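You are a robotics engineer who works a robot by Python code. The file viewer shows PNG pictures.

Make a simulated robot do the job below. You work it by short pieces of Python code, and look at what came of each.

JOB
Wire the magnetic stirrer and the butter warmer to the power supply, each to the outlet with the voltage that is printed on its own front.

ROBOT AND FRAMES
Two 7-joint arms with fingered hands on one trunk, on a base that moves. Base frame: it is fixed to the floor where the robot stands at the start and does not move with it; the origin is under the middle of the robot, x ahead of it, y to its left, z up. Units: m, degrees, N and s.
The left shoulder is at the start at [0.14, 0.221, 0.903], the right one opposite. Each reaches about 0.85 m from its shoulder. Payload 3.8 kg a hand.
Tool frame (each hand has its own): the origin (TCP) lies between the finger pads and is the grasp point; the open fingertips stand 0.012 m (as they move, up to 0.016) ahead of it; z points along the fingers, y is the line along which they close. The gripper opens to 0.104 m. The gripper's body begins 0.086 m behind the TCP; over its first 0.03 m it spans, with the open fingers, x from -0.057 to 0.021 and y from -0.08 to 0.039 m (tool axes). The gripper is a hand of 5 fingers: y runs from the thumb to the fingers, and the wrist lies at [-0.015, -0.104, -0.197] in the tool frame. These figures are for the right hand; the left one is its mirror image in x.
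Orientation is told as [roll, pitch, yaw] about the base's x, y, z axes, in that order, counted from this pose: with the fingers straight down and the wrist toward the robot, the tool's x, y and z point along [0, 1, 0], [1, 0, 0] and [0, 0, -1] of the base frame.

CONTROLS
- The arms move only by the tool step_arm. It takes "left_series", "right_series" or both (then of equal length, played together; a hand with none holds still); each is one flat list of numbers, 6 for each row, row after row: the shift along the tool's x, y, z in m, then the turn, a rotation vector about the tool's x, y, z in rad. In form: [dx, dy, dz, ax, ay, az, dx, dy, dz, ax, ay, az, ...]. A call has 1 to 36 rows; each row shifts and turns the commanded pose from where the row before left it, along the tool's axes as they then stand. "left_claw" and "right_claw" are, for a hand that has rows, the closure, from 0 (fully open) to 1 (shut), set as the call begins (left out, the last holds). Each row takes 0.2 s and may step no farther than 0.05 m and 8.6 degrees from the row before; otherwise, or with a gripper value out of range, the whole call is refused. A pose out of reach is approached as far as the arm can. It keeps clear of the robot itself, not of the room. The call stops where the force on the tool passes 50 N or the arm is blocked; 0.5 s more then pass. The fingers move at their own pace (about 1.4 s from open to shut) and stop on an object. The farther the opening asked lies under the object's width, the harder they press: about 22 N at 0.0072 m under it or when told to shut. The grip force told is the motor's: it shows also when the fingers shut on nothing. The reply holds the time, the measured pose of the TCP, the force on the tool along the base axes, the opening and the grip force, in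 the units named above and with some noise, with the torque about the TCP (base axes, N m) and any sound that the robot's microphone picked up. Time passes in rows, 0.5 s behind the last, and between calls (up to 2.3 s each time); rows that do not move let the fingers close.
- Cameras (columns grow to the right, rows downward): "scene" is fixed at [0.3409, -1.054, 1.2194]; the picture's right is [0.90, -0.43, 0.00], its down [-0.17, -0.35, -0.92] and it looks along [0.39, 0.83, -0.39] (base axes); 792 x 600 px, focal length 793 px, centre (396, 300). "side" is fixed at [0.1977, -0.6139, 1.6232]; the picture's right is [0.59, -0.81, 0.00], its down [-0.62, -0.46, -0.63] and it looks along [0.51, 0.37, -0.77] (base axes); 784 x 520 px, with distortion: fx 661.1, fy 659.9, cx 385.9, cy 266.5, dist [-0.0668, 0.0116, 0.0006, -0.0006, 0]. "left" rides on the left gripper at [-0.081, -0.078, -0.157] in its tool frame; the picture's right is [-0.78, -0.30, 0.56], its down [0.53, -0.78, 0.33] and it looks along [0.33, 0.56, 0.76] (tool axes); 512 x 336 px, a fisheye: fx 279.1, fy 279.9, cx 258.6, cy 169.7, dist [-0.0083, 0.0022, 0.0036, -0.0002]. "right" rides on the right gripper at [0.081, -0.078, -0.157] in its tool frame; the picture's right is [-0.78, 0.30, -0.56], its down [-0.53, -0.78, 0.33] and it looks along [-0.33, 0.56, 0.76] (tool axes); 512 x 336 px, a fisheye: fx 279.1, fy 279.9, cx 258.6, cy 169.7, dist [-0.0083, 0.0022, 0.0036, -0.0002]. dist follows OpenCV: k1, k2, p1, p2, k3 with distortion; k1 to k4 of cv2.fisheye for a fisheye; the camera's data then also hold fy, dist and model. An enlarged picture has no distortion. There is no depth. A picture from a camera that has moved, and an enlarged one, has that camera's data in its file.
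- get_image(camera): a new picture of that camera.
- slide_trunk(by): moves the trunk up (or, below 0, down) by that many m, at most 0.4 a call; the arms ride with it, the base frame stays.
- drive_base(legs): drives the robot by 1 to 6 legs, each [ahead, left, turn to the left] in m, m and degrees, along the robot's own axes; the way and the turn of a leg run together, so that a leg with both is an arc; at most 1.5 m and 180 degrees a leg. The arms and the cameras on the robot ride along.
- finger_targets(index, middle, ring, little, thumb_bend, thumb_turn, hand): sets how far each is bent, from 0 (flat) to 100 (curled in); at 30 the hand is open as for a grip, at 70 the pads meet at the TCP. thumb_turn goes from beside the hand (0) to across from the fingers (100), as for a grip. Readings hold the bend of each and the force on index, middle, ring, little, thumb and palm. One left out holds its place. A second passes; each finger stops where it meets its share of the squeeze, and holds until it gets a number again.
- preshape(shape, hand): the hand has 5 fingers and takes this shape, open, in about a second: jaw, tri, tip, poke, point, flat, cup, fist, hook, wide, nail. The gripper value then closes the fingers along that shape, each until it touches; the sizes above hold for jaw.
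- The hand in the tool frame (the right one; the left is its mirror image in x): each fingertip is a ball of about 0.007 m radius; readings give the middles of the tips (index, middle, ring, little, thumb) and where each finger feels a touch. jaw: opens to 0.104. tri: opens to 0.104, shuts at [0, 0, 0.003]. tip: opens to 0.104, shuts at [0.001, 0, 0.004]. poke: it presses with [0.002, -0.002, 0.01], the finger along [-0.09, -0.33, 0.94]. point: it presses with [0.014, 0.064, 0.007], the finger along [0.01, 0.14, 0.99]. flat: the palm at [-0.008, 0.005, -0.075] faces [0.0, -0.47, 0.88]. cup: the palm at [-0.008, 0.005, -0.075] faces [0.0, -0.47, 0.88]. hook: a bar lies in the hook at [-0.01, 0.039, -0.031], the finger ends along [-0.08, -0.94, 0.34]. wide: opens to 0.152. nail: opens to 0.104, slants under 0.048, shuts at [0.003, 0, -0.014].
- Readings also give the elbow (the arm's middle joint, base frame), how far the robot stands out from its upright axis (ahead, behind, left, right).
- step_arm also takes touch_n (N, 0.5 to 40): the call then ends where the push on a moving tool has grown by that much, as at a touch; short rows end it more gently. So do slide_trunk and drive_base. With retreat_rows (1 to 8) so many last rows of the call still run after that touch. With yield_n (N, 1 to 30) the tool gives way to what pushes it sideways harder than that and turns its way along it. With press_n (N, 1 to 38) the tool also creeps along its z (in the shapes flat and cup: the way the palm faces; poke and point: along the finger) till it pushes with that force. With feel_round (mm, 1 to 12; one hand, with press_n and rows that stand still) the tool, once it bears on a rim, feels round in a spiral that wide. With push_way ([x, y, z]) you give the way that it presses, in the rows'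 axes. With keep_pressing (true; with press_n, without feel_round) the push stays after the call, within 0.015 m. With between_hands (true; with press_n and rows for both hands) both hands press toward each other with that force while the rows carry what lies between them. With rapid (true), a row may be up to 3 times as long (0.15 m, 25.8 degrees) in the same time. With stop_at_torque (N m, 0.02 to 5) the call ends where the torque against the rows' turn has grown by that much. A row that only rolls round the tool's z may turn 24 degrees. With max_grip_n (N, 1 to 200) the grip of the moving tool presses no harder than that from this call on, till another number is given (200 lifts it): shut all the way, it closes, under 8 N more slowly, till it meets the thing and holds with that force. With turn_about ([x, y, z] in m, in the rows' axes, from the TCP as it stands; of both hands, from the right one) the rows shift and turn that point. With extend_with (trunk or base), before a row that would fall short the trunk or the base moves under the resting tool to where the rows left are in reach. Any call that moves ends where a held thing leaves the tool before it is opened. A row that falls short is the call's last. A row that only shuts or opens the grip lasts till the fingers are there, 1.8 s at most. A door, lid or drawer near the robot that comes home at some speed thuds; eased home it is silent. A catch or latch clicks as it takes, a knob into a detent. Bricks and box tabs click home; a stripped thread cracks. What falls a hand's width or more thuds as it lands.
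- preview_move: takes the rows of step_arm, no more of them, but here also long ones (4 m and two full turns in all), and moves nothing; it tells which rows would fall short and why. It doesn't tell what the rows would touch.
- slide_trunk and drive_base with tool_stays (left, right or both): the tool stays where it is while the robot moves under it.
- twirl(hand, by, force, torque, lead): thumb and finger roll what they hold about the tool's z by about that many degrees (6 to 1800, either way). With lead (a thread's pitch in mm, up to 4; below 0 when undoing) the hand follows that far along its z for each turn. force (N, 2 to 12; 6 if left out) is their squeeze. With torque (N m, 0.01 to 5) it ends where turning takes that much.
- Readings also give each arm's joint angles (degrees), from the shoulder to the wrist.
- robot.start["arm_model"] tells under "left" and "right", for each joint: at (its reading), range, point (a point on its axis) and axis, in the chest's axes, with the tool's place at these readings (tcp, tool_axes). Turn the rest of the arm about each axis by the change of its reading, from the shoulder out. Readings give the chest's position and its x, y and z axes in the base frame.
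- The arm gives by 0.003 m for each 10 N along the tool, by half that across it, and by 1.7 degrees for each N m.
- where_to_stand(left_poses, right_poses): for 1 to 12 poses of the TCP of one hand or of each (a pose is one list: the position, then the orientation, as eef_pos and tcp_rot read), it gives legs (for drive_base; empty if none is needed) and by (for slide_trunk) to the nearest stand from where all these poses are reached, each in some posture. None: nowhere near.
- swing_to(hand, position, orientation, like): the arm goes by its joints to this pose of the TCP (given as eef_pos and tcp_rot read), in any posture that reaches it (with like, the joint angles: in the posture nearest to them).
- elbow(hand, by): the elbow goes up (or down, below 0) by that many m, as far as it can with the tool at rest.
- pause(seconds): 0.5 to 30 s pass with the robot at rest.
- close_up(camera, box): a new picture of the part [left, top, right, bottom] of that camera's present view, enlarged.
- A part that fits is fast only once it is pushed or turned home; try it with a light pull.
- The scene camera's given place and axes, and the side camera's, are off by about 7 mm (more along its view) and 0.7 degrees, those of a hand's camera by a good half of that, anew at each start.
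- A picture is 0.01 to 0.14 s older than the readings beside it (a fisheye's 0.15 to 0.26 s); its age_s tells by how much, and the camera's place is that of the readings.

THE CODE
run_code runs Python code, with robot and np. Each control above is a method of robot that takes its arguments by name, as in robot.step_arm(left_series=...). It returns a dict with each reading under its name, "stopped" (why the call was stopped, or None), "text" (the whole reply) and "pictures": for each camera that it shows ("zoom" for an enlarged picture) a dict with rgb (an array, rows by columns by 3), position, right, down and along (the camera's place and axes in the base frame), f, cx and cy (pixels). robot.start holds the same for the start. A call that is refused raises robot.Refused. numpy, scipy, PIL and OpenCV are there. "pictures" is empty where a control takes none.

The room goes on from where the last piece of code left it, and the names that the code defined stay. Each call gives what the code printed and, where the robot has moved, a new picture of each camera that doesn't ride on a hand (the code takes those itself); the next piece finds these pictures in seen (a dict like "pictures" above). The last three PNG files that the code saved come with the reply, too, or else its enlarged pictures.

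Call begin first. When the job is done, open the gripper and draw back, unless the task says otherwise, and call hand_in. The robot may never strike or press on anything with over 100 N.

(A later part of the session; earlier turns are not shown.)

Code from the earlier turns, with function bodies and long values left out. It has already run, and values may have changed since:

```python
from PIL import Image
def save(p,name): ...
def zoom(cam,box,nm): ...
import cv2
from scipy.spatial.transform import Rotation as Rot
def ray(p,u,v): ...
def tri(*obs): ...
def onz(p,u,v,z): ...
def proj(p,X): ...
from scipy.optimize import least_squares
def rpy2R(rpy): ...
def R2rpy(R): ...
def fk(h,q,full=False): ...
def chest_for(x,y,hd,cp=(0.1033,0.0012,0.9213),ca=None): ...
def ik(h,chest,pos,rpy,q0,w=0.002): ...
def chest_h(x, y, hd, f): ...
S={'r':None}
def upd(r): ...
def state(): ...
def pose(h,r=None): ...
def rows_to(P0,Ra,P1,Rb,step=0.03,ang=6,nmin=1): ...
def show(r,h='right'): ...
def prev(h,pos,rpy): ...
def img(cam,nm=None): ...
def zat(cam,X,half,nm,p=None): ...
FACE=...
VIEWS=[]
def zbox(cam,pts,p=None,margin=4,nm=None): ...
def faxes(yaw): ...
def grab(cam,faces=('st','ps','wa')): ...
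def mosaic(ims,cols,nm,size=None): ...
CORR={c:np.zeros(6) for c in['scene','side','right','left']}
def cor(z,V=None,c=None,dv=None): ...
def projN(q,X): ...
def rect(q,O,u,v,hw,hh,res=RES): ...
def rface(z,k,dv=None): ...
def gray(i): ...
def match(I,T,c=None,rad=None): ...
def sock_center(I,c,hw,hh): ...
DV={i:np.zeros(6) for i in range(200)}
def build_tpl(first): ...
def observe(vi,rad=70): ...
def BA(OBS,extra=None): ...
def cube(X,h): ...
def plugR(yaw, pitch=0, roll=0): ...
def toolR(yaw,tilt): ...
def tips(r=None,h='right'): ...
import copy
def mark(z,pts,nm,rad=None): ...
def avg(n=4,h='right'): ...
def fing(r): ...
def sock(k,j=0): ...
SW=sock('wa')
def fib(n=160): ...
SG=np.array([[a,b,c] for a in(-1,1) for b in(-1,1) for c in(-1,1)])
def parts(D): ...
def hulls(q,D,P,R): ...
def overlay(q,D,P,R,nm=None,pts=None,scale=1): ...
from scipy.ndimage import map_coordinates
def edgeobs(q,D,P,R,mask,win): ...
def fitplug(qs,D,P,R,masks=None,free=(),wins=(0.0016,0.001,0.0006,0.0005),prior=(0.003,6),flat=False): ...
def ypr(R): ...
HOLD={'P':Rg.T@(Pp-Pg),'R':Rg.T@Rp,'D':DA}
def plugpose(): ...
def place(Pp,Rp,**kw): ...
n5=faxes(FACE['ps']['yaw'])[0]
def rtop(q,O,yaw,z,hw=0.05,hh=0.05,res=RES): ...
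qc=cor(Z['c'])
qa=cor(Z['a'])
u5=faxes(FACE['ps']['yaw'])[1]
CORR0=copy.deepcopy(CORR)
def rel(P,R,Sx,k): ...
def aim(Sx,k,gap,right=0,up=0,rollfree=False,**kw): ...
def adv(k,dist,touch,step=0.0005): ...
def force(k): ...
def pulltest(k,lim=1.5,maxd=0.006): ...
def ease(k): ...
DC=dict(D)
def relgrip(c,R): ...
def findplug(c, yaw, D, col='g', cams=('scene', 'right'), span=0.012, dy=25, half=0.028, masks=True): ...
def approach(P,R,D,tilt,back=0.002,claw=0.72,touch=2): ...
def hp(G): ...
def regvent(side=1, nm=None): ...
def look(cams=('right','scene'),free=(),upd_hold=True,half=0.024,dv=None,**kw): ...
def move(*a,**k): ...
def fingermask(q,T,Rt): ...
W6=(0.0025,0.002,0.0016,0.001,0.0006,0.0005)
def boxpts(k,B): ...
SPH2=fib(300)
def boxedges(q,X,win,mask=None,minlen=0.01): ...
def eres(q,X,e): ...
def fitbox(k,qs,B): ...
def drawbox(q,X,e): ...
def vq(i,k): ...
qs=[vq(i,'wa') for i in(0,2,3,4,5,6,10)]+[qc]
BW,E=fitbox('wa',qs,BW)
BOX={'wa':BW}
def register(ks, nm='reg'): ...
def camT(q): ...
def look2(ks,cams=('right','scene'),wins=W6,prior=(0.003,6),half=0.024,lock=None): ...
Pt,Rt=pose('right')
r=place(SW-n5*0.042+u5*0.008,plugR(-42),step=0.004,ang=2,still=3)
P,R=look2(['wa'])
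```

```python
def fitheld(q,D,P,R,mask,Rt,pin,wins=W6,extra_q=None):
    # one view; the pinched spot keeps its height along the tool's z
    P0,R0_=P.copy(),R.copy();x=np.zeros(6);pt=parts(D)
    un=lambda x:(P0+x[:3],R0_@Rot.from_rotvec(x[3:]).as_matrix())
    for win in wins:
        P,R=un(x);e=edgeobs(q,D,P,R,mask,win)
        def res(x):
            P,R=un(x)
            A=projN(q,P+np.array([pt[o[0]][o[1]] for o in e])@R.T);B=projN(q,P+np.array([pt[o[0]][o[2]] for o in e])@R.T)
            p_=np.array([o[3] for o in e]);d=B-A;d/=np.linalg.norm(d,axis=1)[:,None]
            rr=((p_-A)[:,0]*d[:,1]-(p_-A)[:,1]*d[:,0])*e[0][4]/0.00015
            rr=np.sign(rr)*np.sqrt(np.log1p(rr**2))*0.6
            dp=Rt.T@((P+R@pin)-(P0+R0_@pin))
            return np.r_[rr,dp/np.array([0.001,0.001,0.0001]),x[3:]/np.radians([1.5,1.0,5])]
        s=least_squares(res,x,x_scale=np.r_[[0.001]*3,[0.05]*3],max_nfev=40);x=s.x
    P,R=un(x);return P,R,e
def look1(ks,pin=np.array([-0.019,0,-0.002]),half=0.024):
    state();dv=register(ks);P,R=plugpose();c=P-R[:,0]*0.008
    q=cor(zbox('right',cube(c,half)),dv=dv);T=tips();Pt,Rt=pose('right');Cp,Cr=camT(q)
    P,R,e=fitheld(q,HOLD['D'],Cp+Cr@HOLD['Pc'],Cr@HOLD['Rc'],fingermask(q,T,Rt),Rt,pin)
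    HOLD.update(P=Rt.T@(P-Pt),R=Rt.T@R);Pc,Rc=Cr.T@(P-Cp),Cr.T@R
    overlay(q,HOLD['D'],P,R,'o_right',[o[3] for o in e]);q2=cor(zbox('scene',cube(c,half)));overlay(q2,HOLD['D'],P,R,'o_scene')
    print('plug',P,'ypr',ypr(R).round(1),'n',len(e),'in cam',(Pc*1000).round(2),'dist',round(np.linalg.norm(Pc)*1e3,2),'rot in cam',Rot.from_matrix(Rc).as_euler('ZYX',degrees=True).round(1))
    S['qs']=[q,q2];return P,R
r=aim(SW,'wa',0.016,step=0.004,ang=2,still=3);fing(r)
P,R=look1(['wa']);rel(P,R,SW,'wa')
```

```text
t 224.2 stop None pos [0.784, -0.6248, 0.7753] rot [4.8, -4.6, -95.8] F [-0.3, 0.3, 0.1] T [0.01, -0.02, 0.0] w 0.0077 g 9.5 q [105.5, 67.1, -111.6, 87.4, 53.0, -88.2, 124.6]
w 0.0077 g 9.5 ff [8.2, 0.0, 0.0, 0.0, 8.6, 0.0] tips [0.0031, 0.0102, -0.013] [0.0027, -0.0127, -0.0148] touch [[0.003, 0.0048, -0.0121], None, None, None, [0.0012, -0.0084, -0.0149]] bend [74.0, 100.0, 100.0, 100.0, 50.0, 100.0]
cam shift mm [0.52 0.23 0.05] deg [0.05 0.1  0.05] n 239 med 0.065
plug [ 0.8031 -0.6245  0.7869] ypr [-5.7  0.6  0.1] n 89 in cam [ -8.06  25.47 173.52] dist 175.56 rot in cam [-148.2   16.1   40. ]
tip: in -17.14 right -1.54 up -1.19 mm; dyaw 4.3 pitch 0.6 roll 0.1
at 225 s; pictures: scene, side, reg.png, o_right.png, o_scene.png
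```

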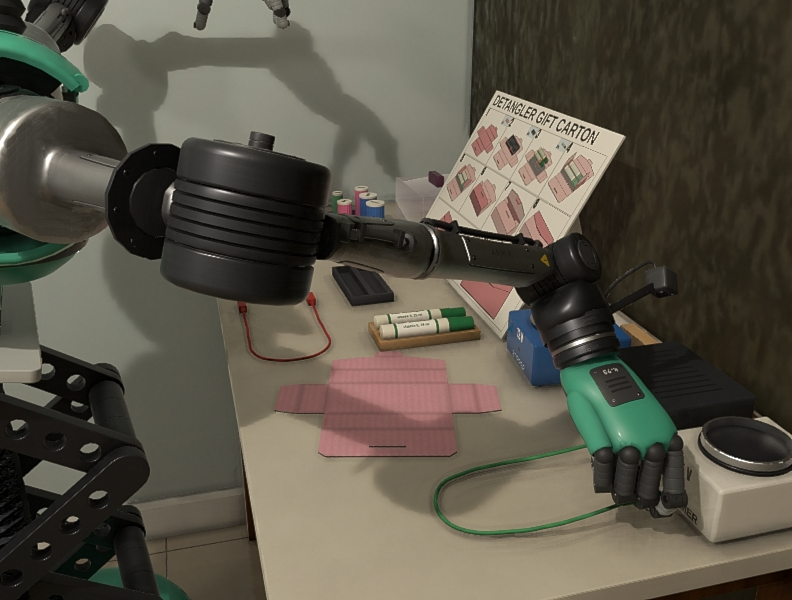

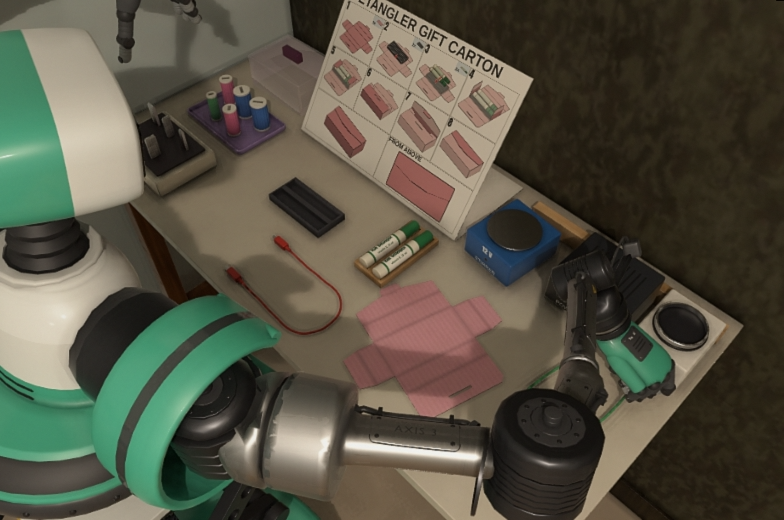

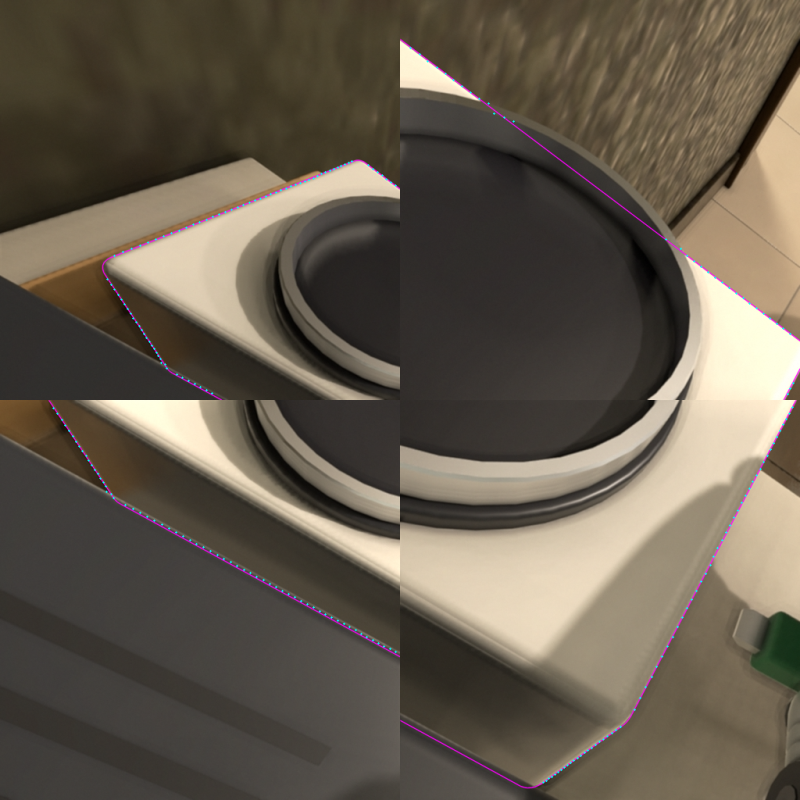

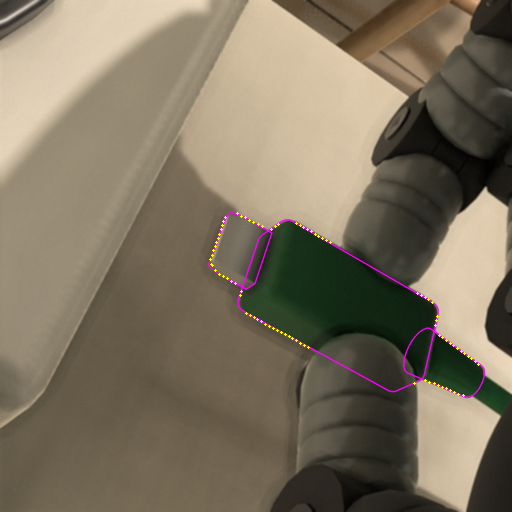

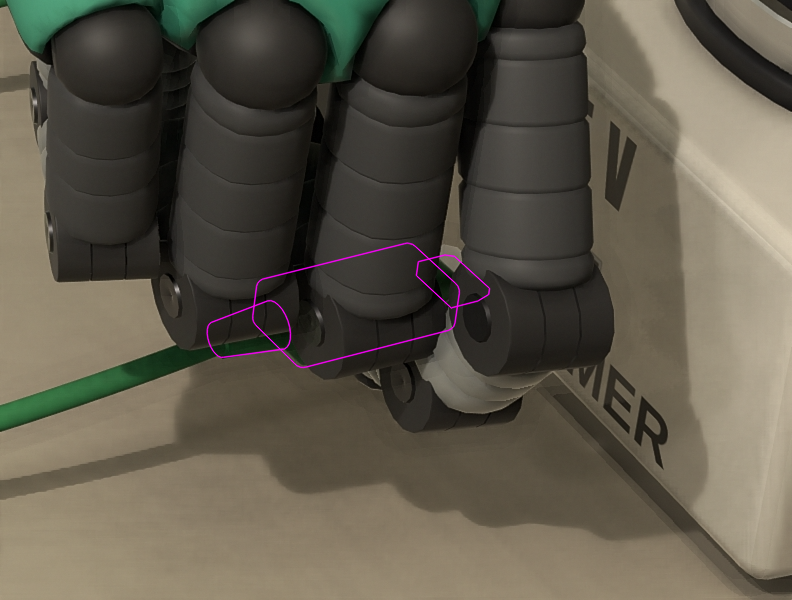

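```python
qs=[vq(i,'ps') for i in(0,2,3,4,5,6,10)]+[qc,qa]
BP,E=fitbox('ps',qs,[0,0.134,0.12,0.0428,0.0247,0.0035]);BP,E=fitbox('ps',qs,BP);BOX['ps']=BP
mosaic([drawbox(q,boxpts('ps',BP),e) for q,e in zip(qs,E)],3,'m',(400,360))
_fm=fingermask
def occl(q,k,T,Rt):
    M=fingermask(q,T,Rt)
    if k=='wa':
        m=np.zeros_like(M);X=boxpts('ps',BOX['ps']);X=X[(X-q['position'])@q['along']>0.02]
        cv2.fillConvexPoly(m,cv2.convexHull(np.clip(projN(q,X),-20000,20000).astype(np.int32)),1);M|=cv2.dilate(m,np.ones((41,41),np.uint8))
    return M
def register(ks,nm='reg'):
    p=img('right');zs=[]
    for k in ks:
        X=boxpts(k,BOX[k])[::7];uv=np.array([proj(p,x) for x in X]);lo=np.clip(uv.min(0)-10,0,[512,336]);hi=np.clip(uv.max(0)+10,0,[512,336])
        if (hi-lo).min()<20:continue
        mid=(lo+hi)/2
        for bx in([lo[0],lo[1],mid[0],mid[1]],[mid[0],lo[1],hi[0],mid[1]],[lo[0],mid[1],mid[0],hi[1]],[mid[0],mid[1],hi[0],hi[1]]):
            z=robot.close_up(camera='right',box=[float(x) for x in bx])['pictures']['zoom'];z['cam']='right';zs.append((k,z))
    XS={k:boxpts(k,BOX[k]) for k in ks};x=np.zeros(6);Pt,Rt=pose('right');T=tips()
    ms=[occl(cor(z),k,T,Rt) for k,z in zs]
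    for win in(0.003,0.002,0.001,0.0007):
        E=[boxedges(cor(z,dv=x),XS[k],win,m) for (k,z),m in zip(zs,ms)]
        s=least_squares(lambda x:np.concatenate([eres(cor(z,dv=x),XS[k],e)*0.4 for (k,z),e in zip(zs,E)]+[x[:3]/0.0012,x[3:]/np.radians(0.25)]),x,x_scale=0.001,loss='cauchy',f_scale=max(0.5,win/0.002));x=s.x
    print('cam shift mm',(x[:3]*1e3).round(2),'deg',np.degrees(x[3:]).round(2),'n',sum(map(len,E)),'med',round(np.median(np.abs(s.fun))*0.15/0.4,3))
    mosaic([drawbox(cor(z,dv=x),XS[k],e) for (k,z),e in zip(zs,E)],4 if len(zs)>4 else 2,nm,(330,330))
    return x
P,R=look1(['wa','ps']);rel(P,R,SW,'wa')
r=aim(SW,'wa',0.013,step=0.002,ang=1,still=3);fing(r)
for i in range(3):
    P,R=look1(['wa','ps']);rel(P,R,SW,'wa')
Image.open('m.png').save('m1.png');Image.open('reg.png').save('reg1.png');Image.open('o_right.png').save('o1.png')
```

```text
ps [  0.0509 136.0289 120.4197  42.4131  22.3077   4.3721] 0.10713476650633838
ps [  0.0507 136.0336 120.4217  42.4133  22.3039   4.3775] 0.10618639064854137
cam shift mm [ 0.13  0.28 -0.11] deg [-0.01  0.04  0.11] n 162 med 0.036
plug [ 0.8031 -0.6248  0.7873] ypr [-5.6  0.6 -0. ] n 90 in cam [ -8.04  25.5  173.54] dist 175.59 rot in cam [-148.2   16.    40. ]
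tip: in -17.01 right -1.32 up -0.85 mm; dyaw 4.3 pitch 0.6 roll -0.0
t 226.9 stop None pos [0.7883, -0.6236, 0.7778] rot [4.4, -4.5, -100.0] F [0.3, 0.2, 0.6] T [0.01, 0.02, 0.01] w 0.0077 g 9.7 q [107.0, 64.1, -113.5, 83.6, 56.4, -89.7, 126.6]
w 0.0077 g 9.7 ff [8.2, 0.0, 0.0, 0.0, 8.6, 0.0] tips [0.0031, 0.0102, -0.013] [0.0027, -0.0127, -0.0148] touch [[0.0012, 0.0051, -0.012], None, None, None, [0.0022, -0.0078, -0.0142]] bend [74.0, 100.0, 100.0, 100.0, 50.0, 100.0]
cam shift mm [-0.29  0.5   0.14] deg [-0.06  0.07 -0.  ] n 178 med 0.041
plug [ 0.8071 -0.6263  0.7883] ypr [-9.6  0.3  0.3] n 90 in cam [ -8.05  25.52 173.47] dist 175.52 rot in cam [-148.2   16.2   40.2]
tip: in -12.82 right -0.00 up 0.17 mm; dyaw 0.3 pitch 0.3 roll 0.3
cam shift mm [-0.25  0.64 -0.03] deg [-0.12  0.08 -0.02] n 179 med 0.038
plug [ 0.807  -0.6265  0.7882] ypr [-9.8  0.1  0.1] n 89 in cam [ -8.04  25.53 173.54] dist 175.59 rot in cam [-148.2   16.    40. ]
tip: in -12.87 right 0.13 up 0.02 mm; dyaw 0.2 pitch 0.1 roll 0.1
cam shift mm [-0.22  0.55  0.07] deg [-0.07  0.07 -0.01] n 179 med 0.041
plug [ 0.807  -0.6264  0.7882] ypr [-9.7  0.2  0.2] n 90 in cam [ -8.03  25.54 173.51] dist 175.56 rot in cam [-148.2   16.2   40.1]
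tip: in -12.93 right 0.11 up 0.09 mm; dyaw 0.3 pitch 0.2 roll 0.2
at 228 s; pictures: scene, side, m1.png, reg1.png, o1.png
```

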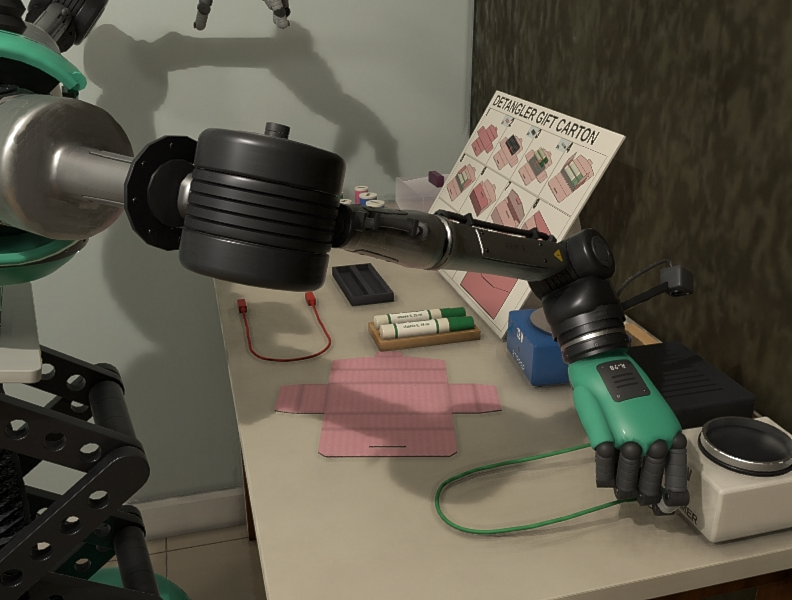

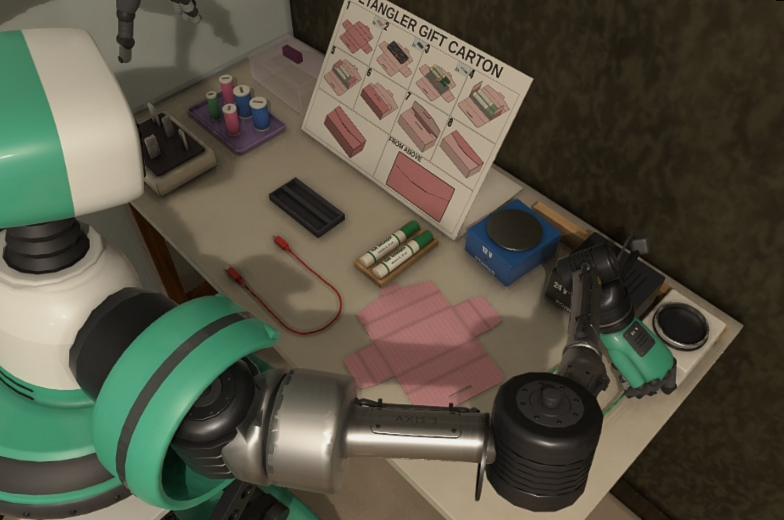

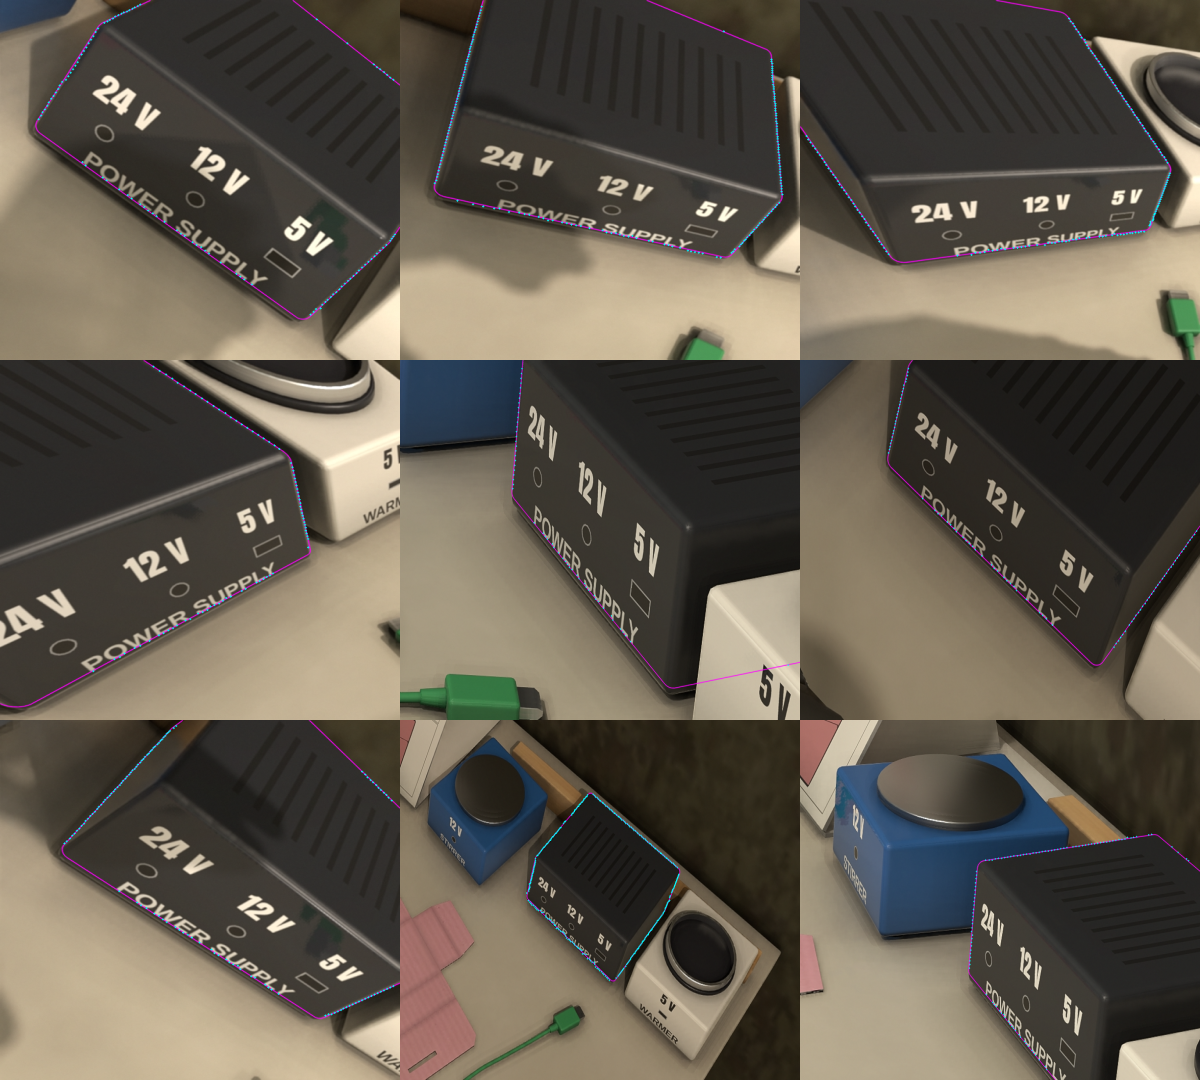

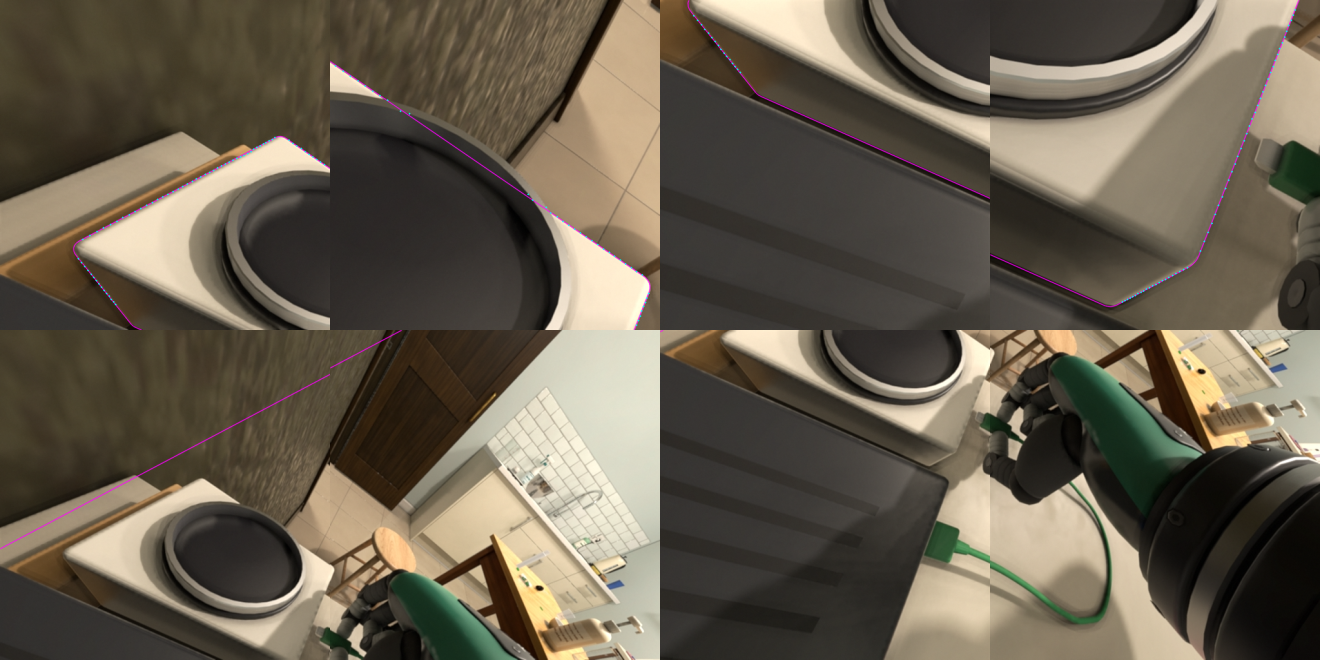

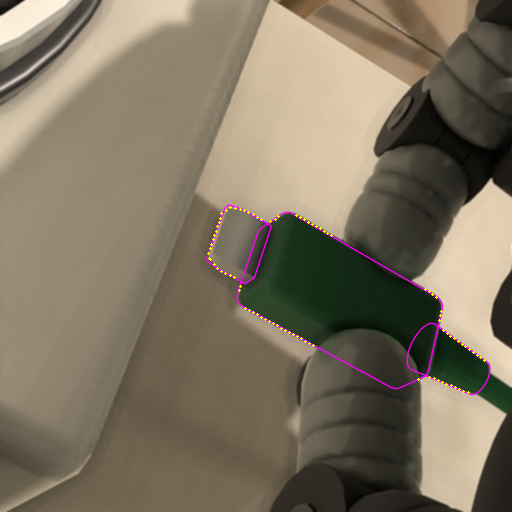

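```python
nw,uw,_=faxes(FACE['wa']['yaw'])
move('right',d=nw*0.0105,step=0.0015,still=2,quiet=True)
P,R=look1(['wa']);rel(P,R,SW,'wa')
def err(P,R,Sx,k):
    n,u,v=faxes(FACE[k]['yaw']);t=P+R[:,0]*HOLD['D']['l']-Sx;return t-n*(t@n)
e=err(P,R,SW,'wa')
if np.linalg.norm(e)>0.0003:
    move('right',d=-e,still=2,quiet=True);P,R=look1(['wa']);rel(P,R,SW,'wa')
if np.linalg.norm(err(P,R,SW,'wa'))<0.0006:
    r=adv('wa',0.007,3.5,step=0.0004)
    P,R=look1(['wa']);rel(P,R,SW,'wa')
```

```text
cam shift mm [-1.08 -0.   -0.74] deg [-0.27  0.09  0.  ] n 170 med 0.051
plug [ 0.8174 -0.6281  0.7883] ypr [-10.6  -0.2  -0.4] n 56 in cam [ -8.22  25.37 173.64] dist 175.67 rot in cam [-147.8   15.3   39.7]
tip: in -2.34 right 0.09 up 0.12 mm; dyaw -0.6 pitch -0.2 roll -0.4
t 234.1 stop stopped in row 14 (right hand): the force on the tool changed by as much as was asked; the commanded pose now lies on the row's line, as far along as the tool got pos [0.802, -0.6275, 0.7773] rot [4.4, -4.4, -100.0] F [-2.1, 1.5, 0.1] T [0.0, -0.04, 0.02] w 0.0073 g 8.8 q [106.1, 61.7, -112.7, 79.4, 57.0, -88.7, 125.2]
moved in 3.9 right 1.4 up 0.8 | F in -1.8 right -0.1 up -0.2
w 0.0073 g 8.6 ff [7.4, 0.1, 0.0, 0.1, 8.1, 0.0] tips [0.0032, 0.0096, -0.014] [0.0022, -0.0146, -0.0143] touch [[0.0014, 0.0048, -0.0128], None, None, None, [0.002, -0.0081, -0.0126]] bend [75.0, 100.0, 100.0, 100.0, 50.0, 100.0]
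cam shift mm [-1.05  0.11 -1.74] deg [-0.07  0.05  0.1 ] n 177 med 0.045
plug [ 0.8199 -0.6283  0.7887] ypr [-8.5 -0.6 -0.2] n 52 in cam [ -7.84  26.26 173.71] dist 175.86 rot in cam [-149.8   16.1   39.3]
tip: in 0.16 right -0.39 up 0.44 mm; dyaw 1.5 pitch -0.6 roll -0.2
at 235 s; pictures: scene, side, reg.png, o_right.png, o_scene.png
```

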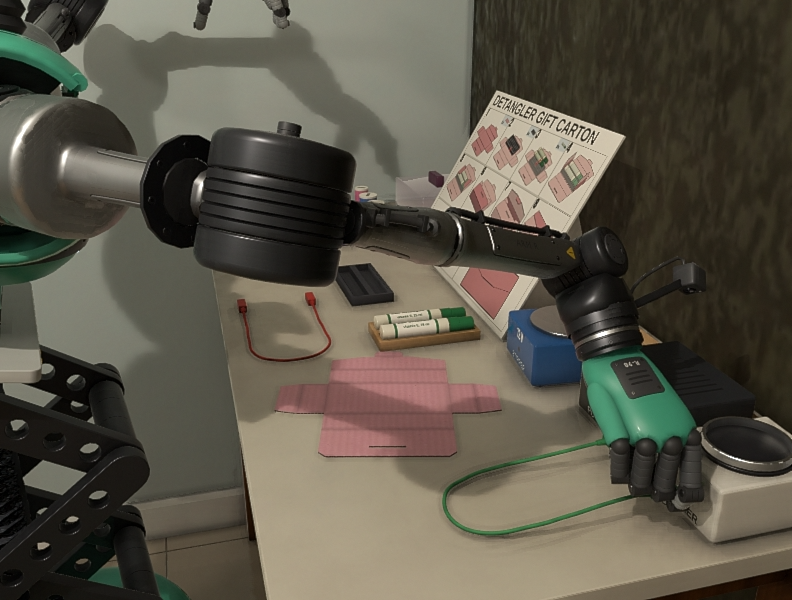

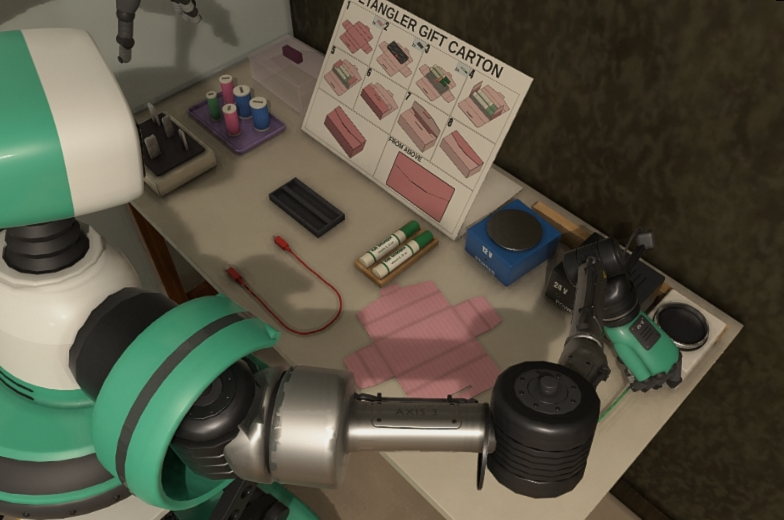

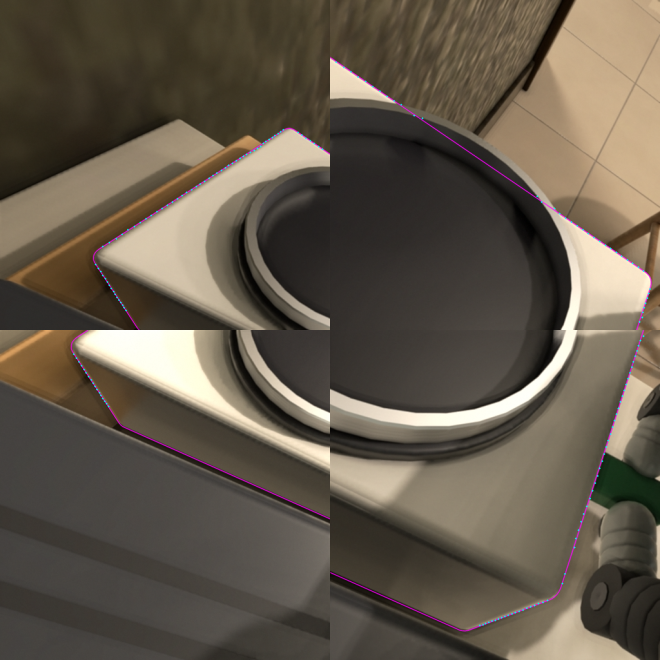

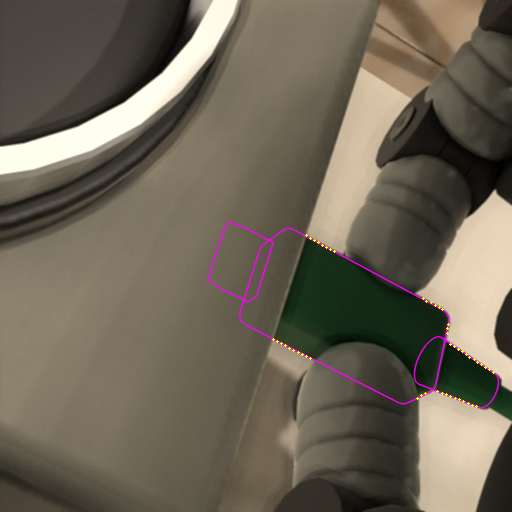

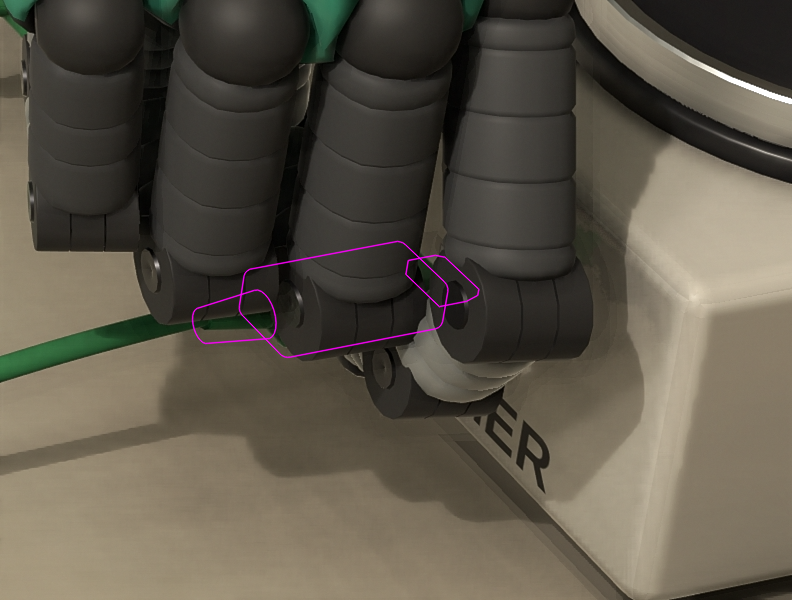

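```python
move('right',d=-nw*0.0022,step=0.0008,still=2,quiet=True)
P,R=look1(['wa']);rel(P,R,SW,'wa');print(force('wa'))
for i in range(2):
    e=err(P,R,SW,'wa')-np.array([0,0,-0.0001])
    if np.linalg.norm(e)<0.0002:break
    move('right',d=-e,still=2,quiet=True);P,R=look1(['wa']);rel(P,R,SW,'wa')
r=adv('wa',0.007,3.5,step=0.0004)
P,R=look1(['wa']);rel(P,R,SW,'wa')
```

```text
cam shift mm [-0.2   0.54 -1.02] deg [-0.06  0.01  0.08] n 182 med 0.045
plug [ 0.8179 -0.6288  0.7882] ypr [-9.8 -0.4 -0.2] n 56 in cam [ -8.28  25.62 173.58] dist 175.66 rot in cam [-148.5   15.5   39.6]
tip: in -1.72 right 0.59 up 0.02 mm; dyaw 0.2 pitch -0.4 roll -0.2
[-0.7676  0.0232 -0.6   ]
cam shift mm [-0.18  0.52 -0.55] deg [-0.08  0.03  0.09] n 181 med 0.055
plug [ 0.8181 -0.6288  0.7886] ypr [-9.3 -0.6 -0.2] n 55 in cam [ -8.28  25.77 173.56] dist 175.65 rot in cam [-149.1   15.8   39.5]
tip: in -1.62 right 0.44 up 0.33 mm; dyaw 0.7 pitch -0.6 roll -0.2
cam shift mm [-0.87 -0.09 -2.34] deg [-0.15  0.06 -0.02] n 174 med 0.053
plug [ 0.8183 -0.6287  0.7879] ypr [-11.8  -0.3  -0.3] n 55 in cam [ -8.    25.06 174.06] dist 176.03 rot in cam [-147.    14.4   40. ]
tip: in -1.41 right 0.66 up -0.36 mm; dyaw -1.9 pitch -0.3 roll -0.3
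t 243.6 stop stopped in row 10 (right hand): the force on the tool changed by as much as was asked; the commanded pose now lies on the row's line, as far along as the tool got pos [0.8029, -0.627, 0.7781] rot [4.4, -4.5, -100.0] F [-1.7, -0.3, 0.1] T [0.0, -0.05, 0.01] w 0.0073 g 9.2 q [105.8, 61.7, -112.4, 79.5, 56.9, -88.9, 125.2]
moved in 4.3 right 1.1 up 1.5 | F in -1.9 right 0.3 up -0.0
w 0.0073 g 8.8 ff [9.1, 0.0, 0.0, 0.0, 8.8, 0.0] tips [0.0032, 0.0096, -0.014] [0.0015, -0.0128, -0.0147] touch [[0.002, 0.0052, -0.0129], None, None, None, [0.0021, -0.0079, -0.0127]] bend [74.0, 100.0, 100.0, 100.0, 50.0, 100.0]
cam shift mm [-1.48  0.31  0.04] deg [-0.14 -0.01 -0.03] n 173 med 0.045
plug [ 0.8197 -0.629   0.7882] ypr [-9.5 -0.6 -0.4] n 49 in cam [ -7.33  25.86 174.26] dist 176.32 rot in cam [-149.    15.6   39.4]
tip: in -0.00 right 0.37 up -0.08 mm; dyaw 0.5 pitch -0.6 roll -0.4
at 245 s; pictures: scene, side, reg.png, o_right.png, o_scene.png
```

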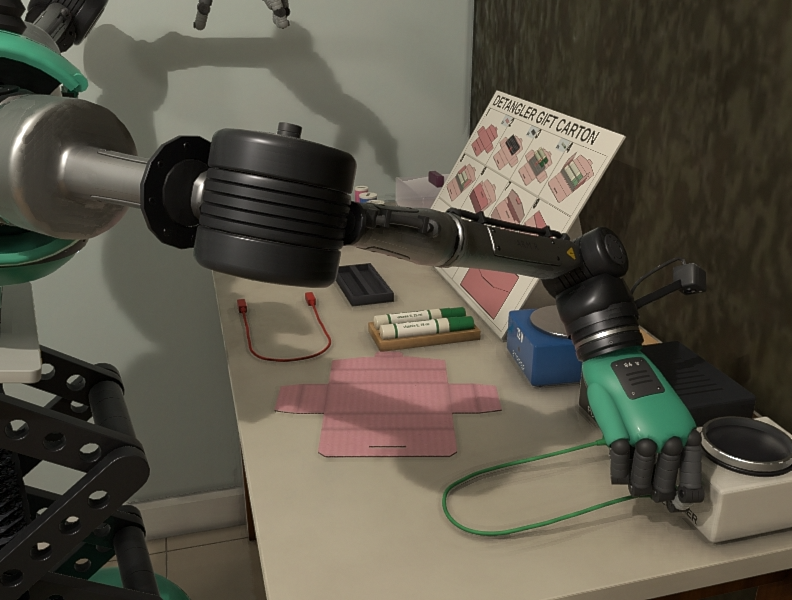

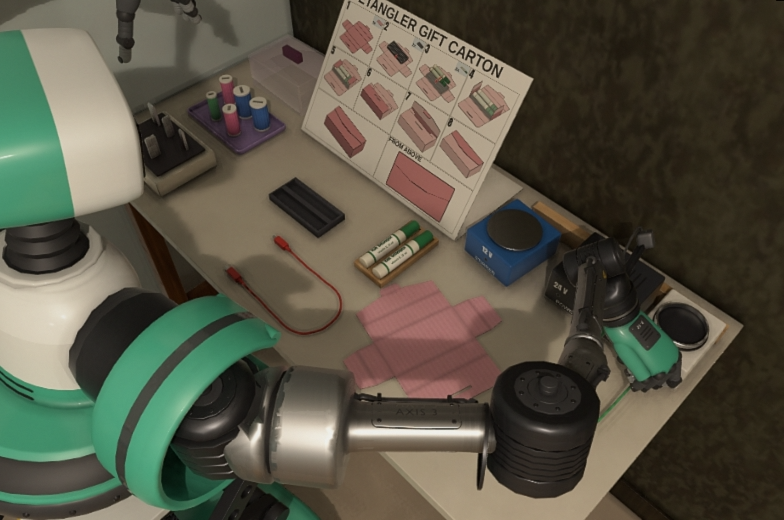

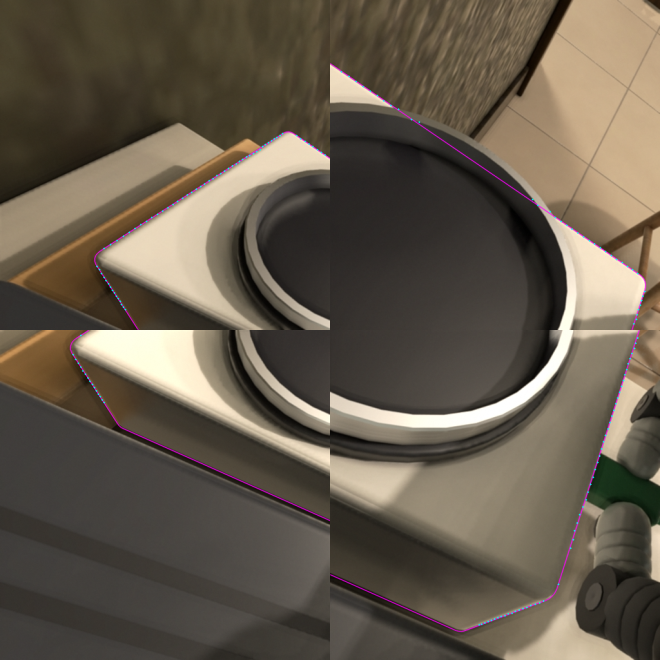

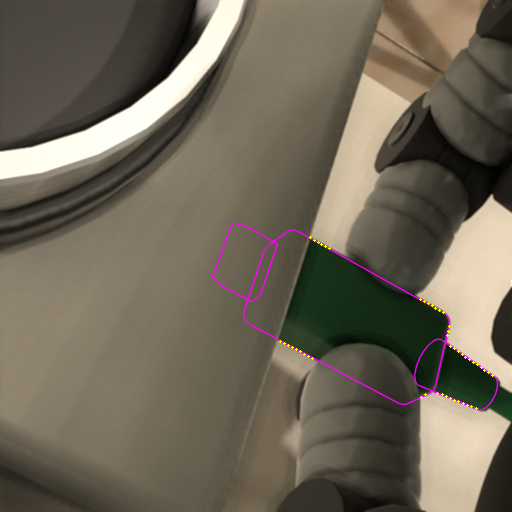

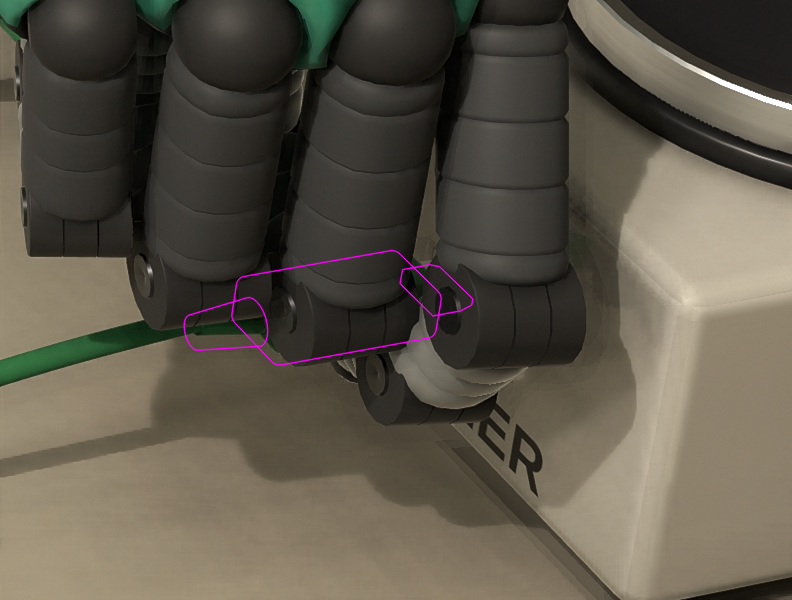

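```python
def crop(q,X,h,sc_=4,D=None,PR=None,gain=1.8):
    uv=projN(q,X);x0,y0=int(uv[0]-h[0]),int(uv[1]-h[1]);x0=max(x0,0);y0=max(y0,0)
    I=np.clip(np.asarray(q['rgb'])[y0:y0+2*h[1],x0:x0+2*h[0]].astype(float)*gain,0,255).astype(np.uint8)
    I=cv2.resize(I,None,fx=sc_,fy=sc_,interpolation=cv2.INTER_CUBIC)
    if PR is not None:
        for idx,u_ in hulls(q,D,*PR): cv2.polylines(I,[(((u_-[x0,y0]+0.5)*sc_-0.5)*16).astype(np.int32)],True,(255,0,255),1,cv2.LINE_AA,4)
    return I
i1=crop(S['qs'][1],P-R[:,0]*0.016,(170,90),4,DC,(P,R))
move('right',d=-nw*0.0045,step=0.001,still=2,quiet=True)
P,R=look1(['wa']);rel(P,R,SW,'wa')
i2=crop(S['qs'][1],P-R[:,0]*0.016,(170,90),4,DC,(P,R))
mosaic([i1,i2],1,'m')
q=cor(zbox('side',cube(P,0.02)));overlay(q,DC,P,R,'o_side');
```

```text
cam shift mm [-0.29 -0.15 -1.75] deg [-0.27  0.06  0.01] n 172 med 0.055
plug [ 0.8165 -0.6282  0.7886] ypr [-9.1 -0.6 -0.4] n 61 in cam [ -7.6   25.67 174.06] dist 176.11 rot in cam [-149.2   15.9   39.4]
tip: in -3.22 right 0.10 up 0.37 mm; dyaw 0.9 pitch -0.6 roll -0.4
at 247 s; pictures: scene, side, o_scene.png, m.png, o_side.png
```

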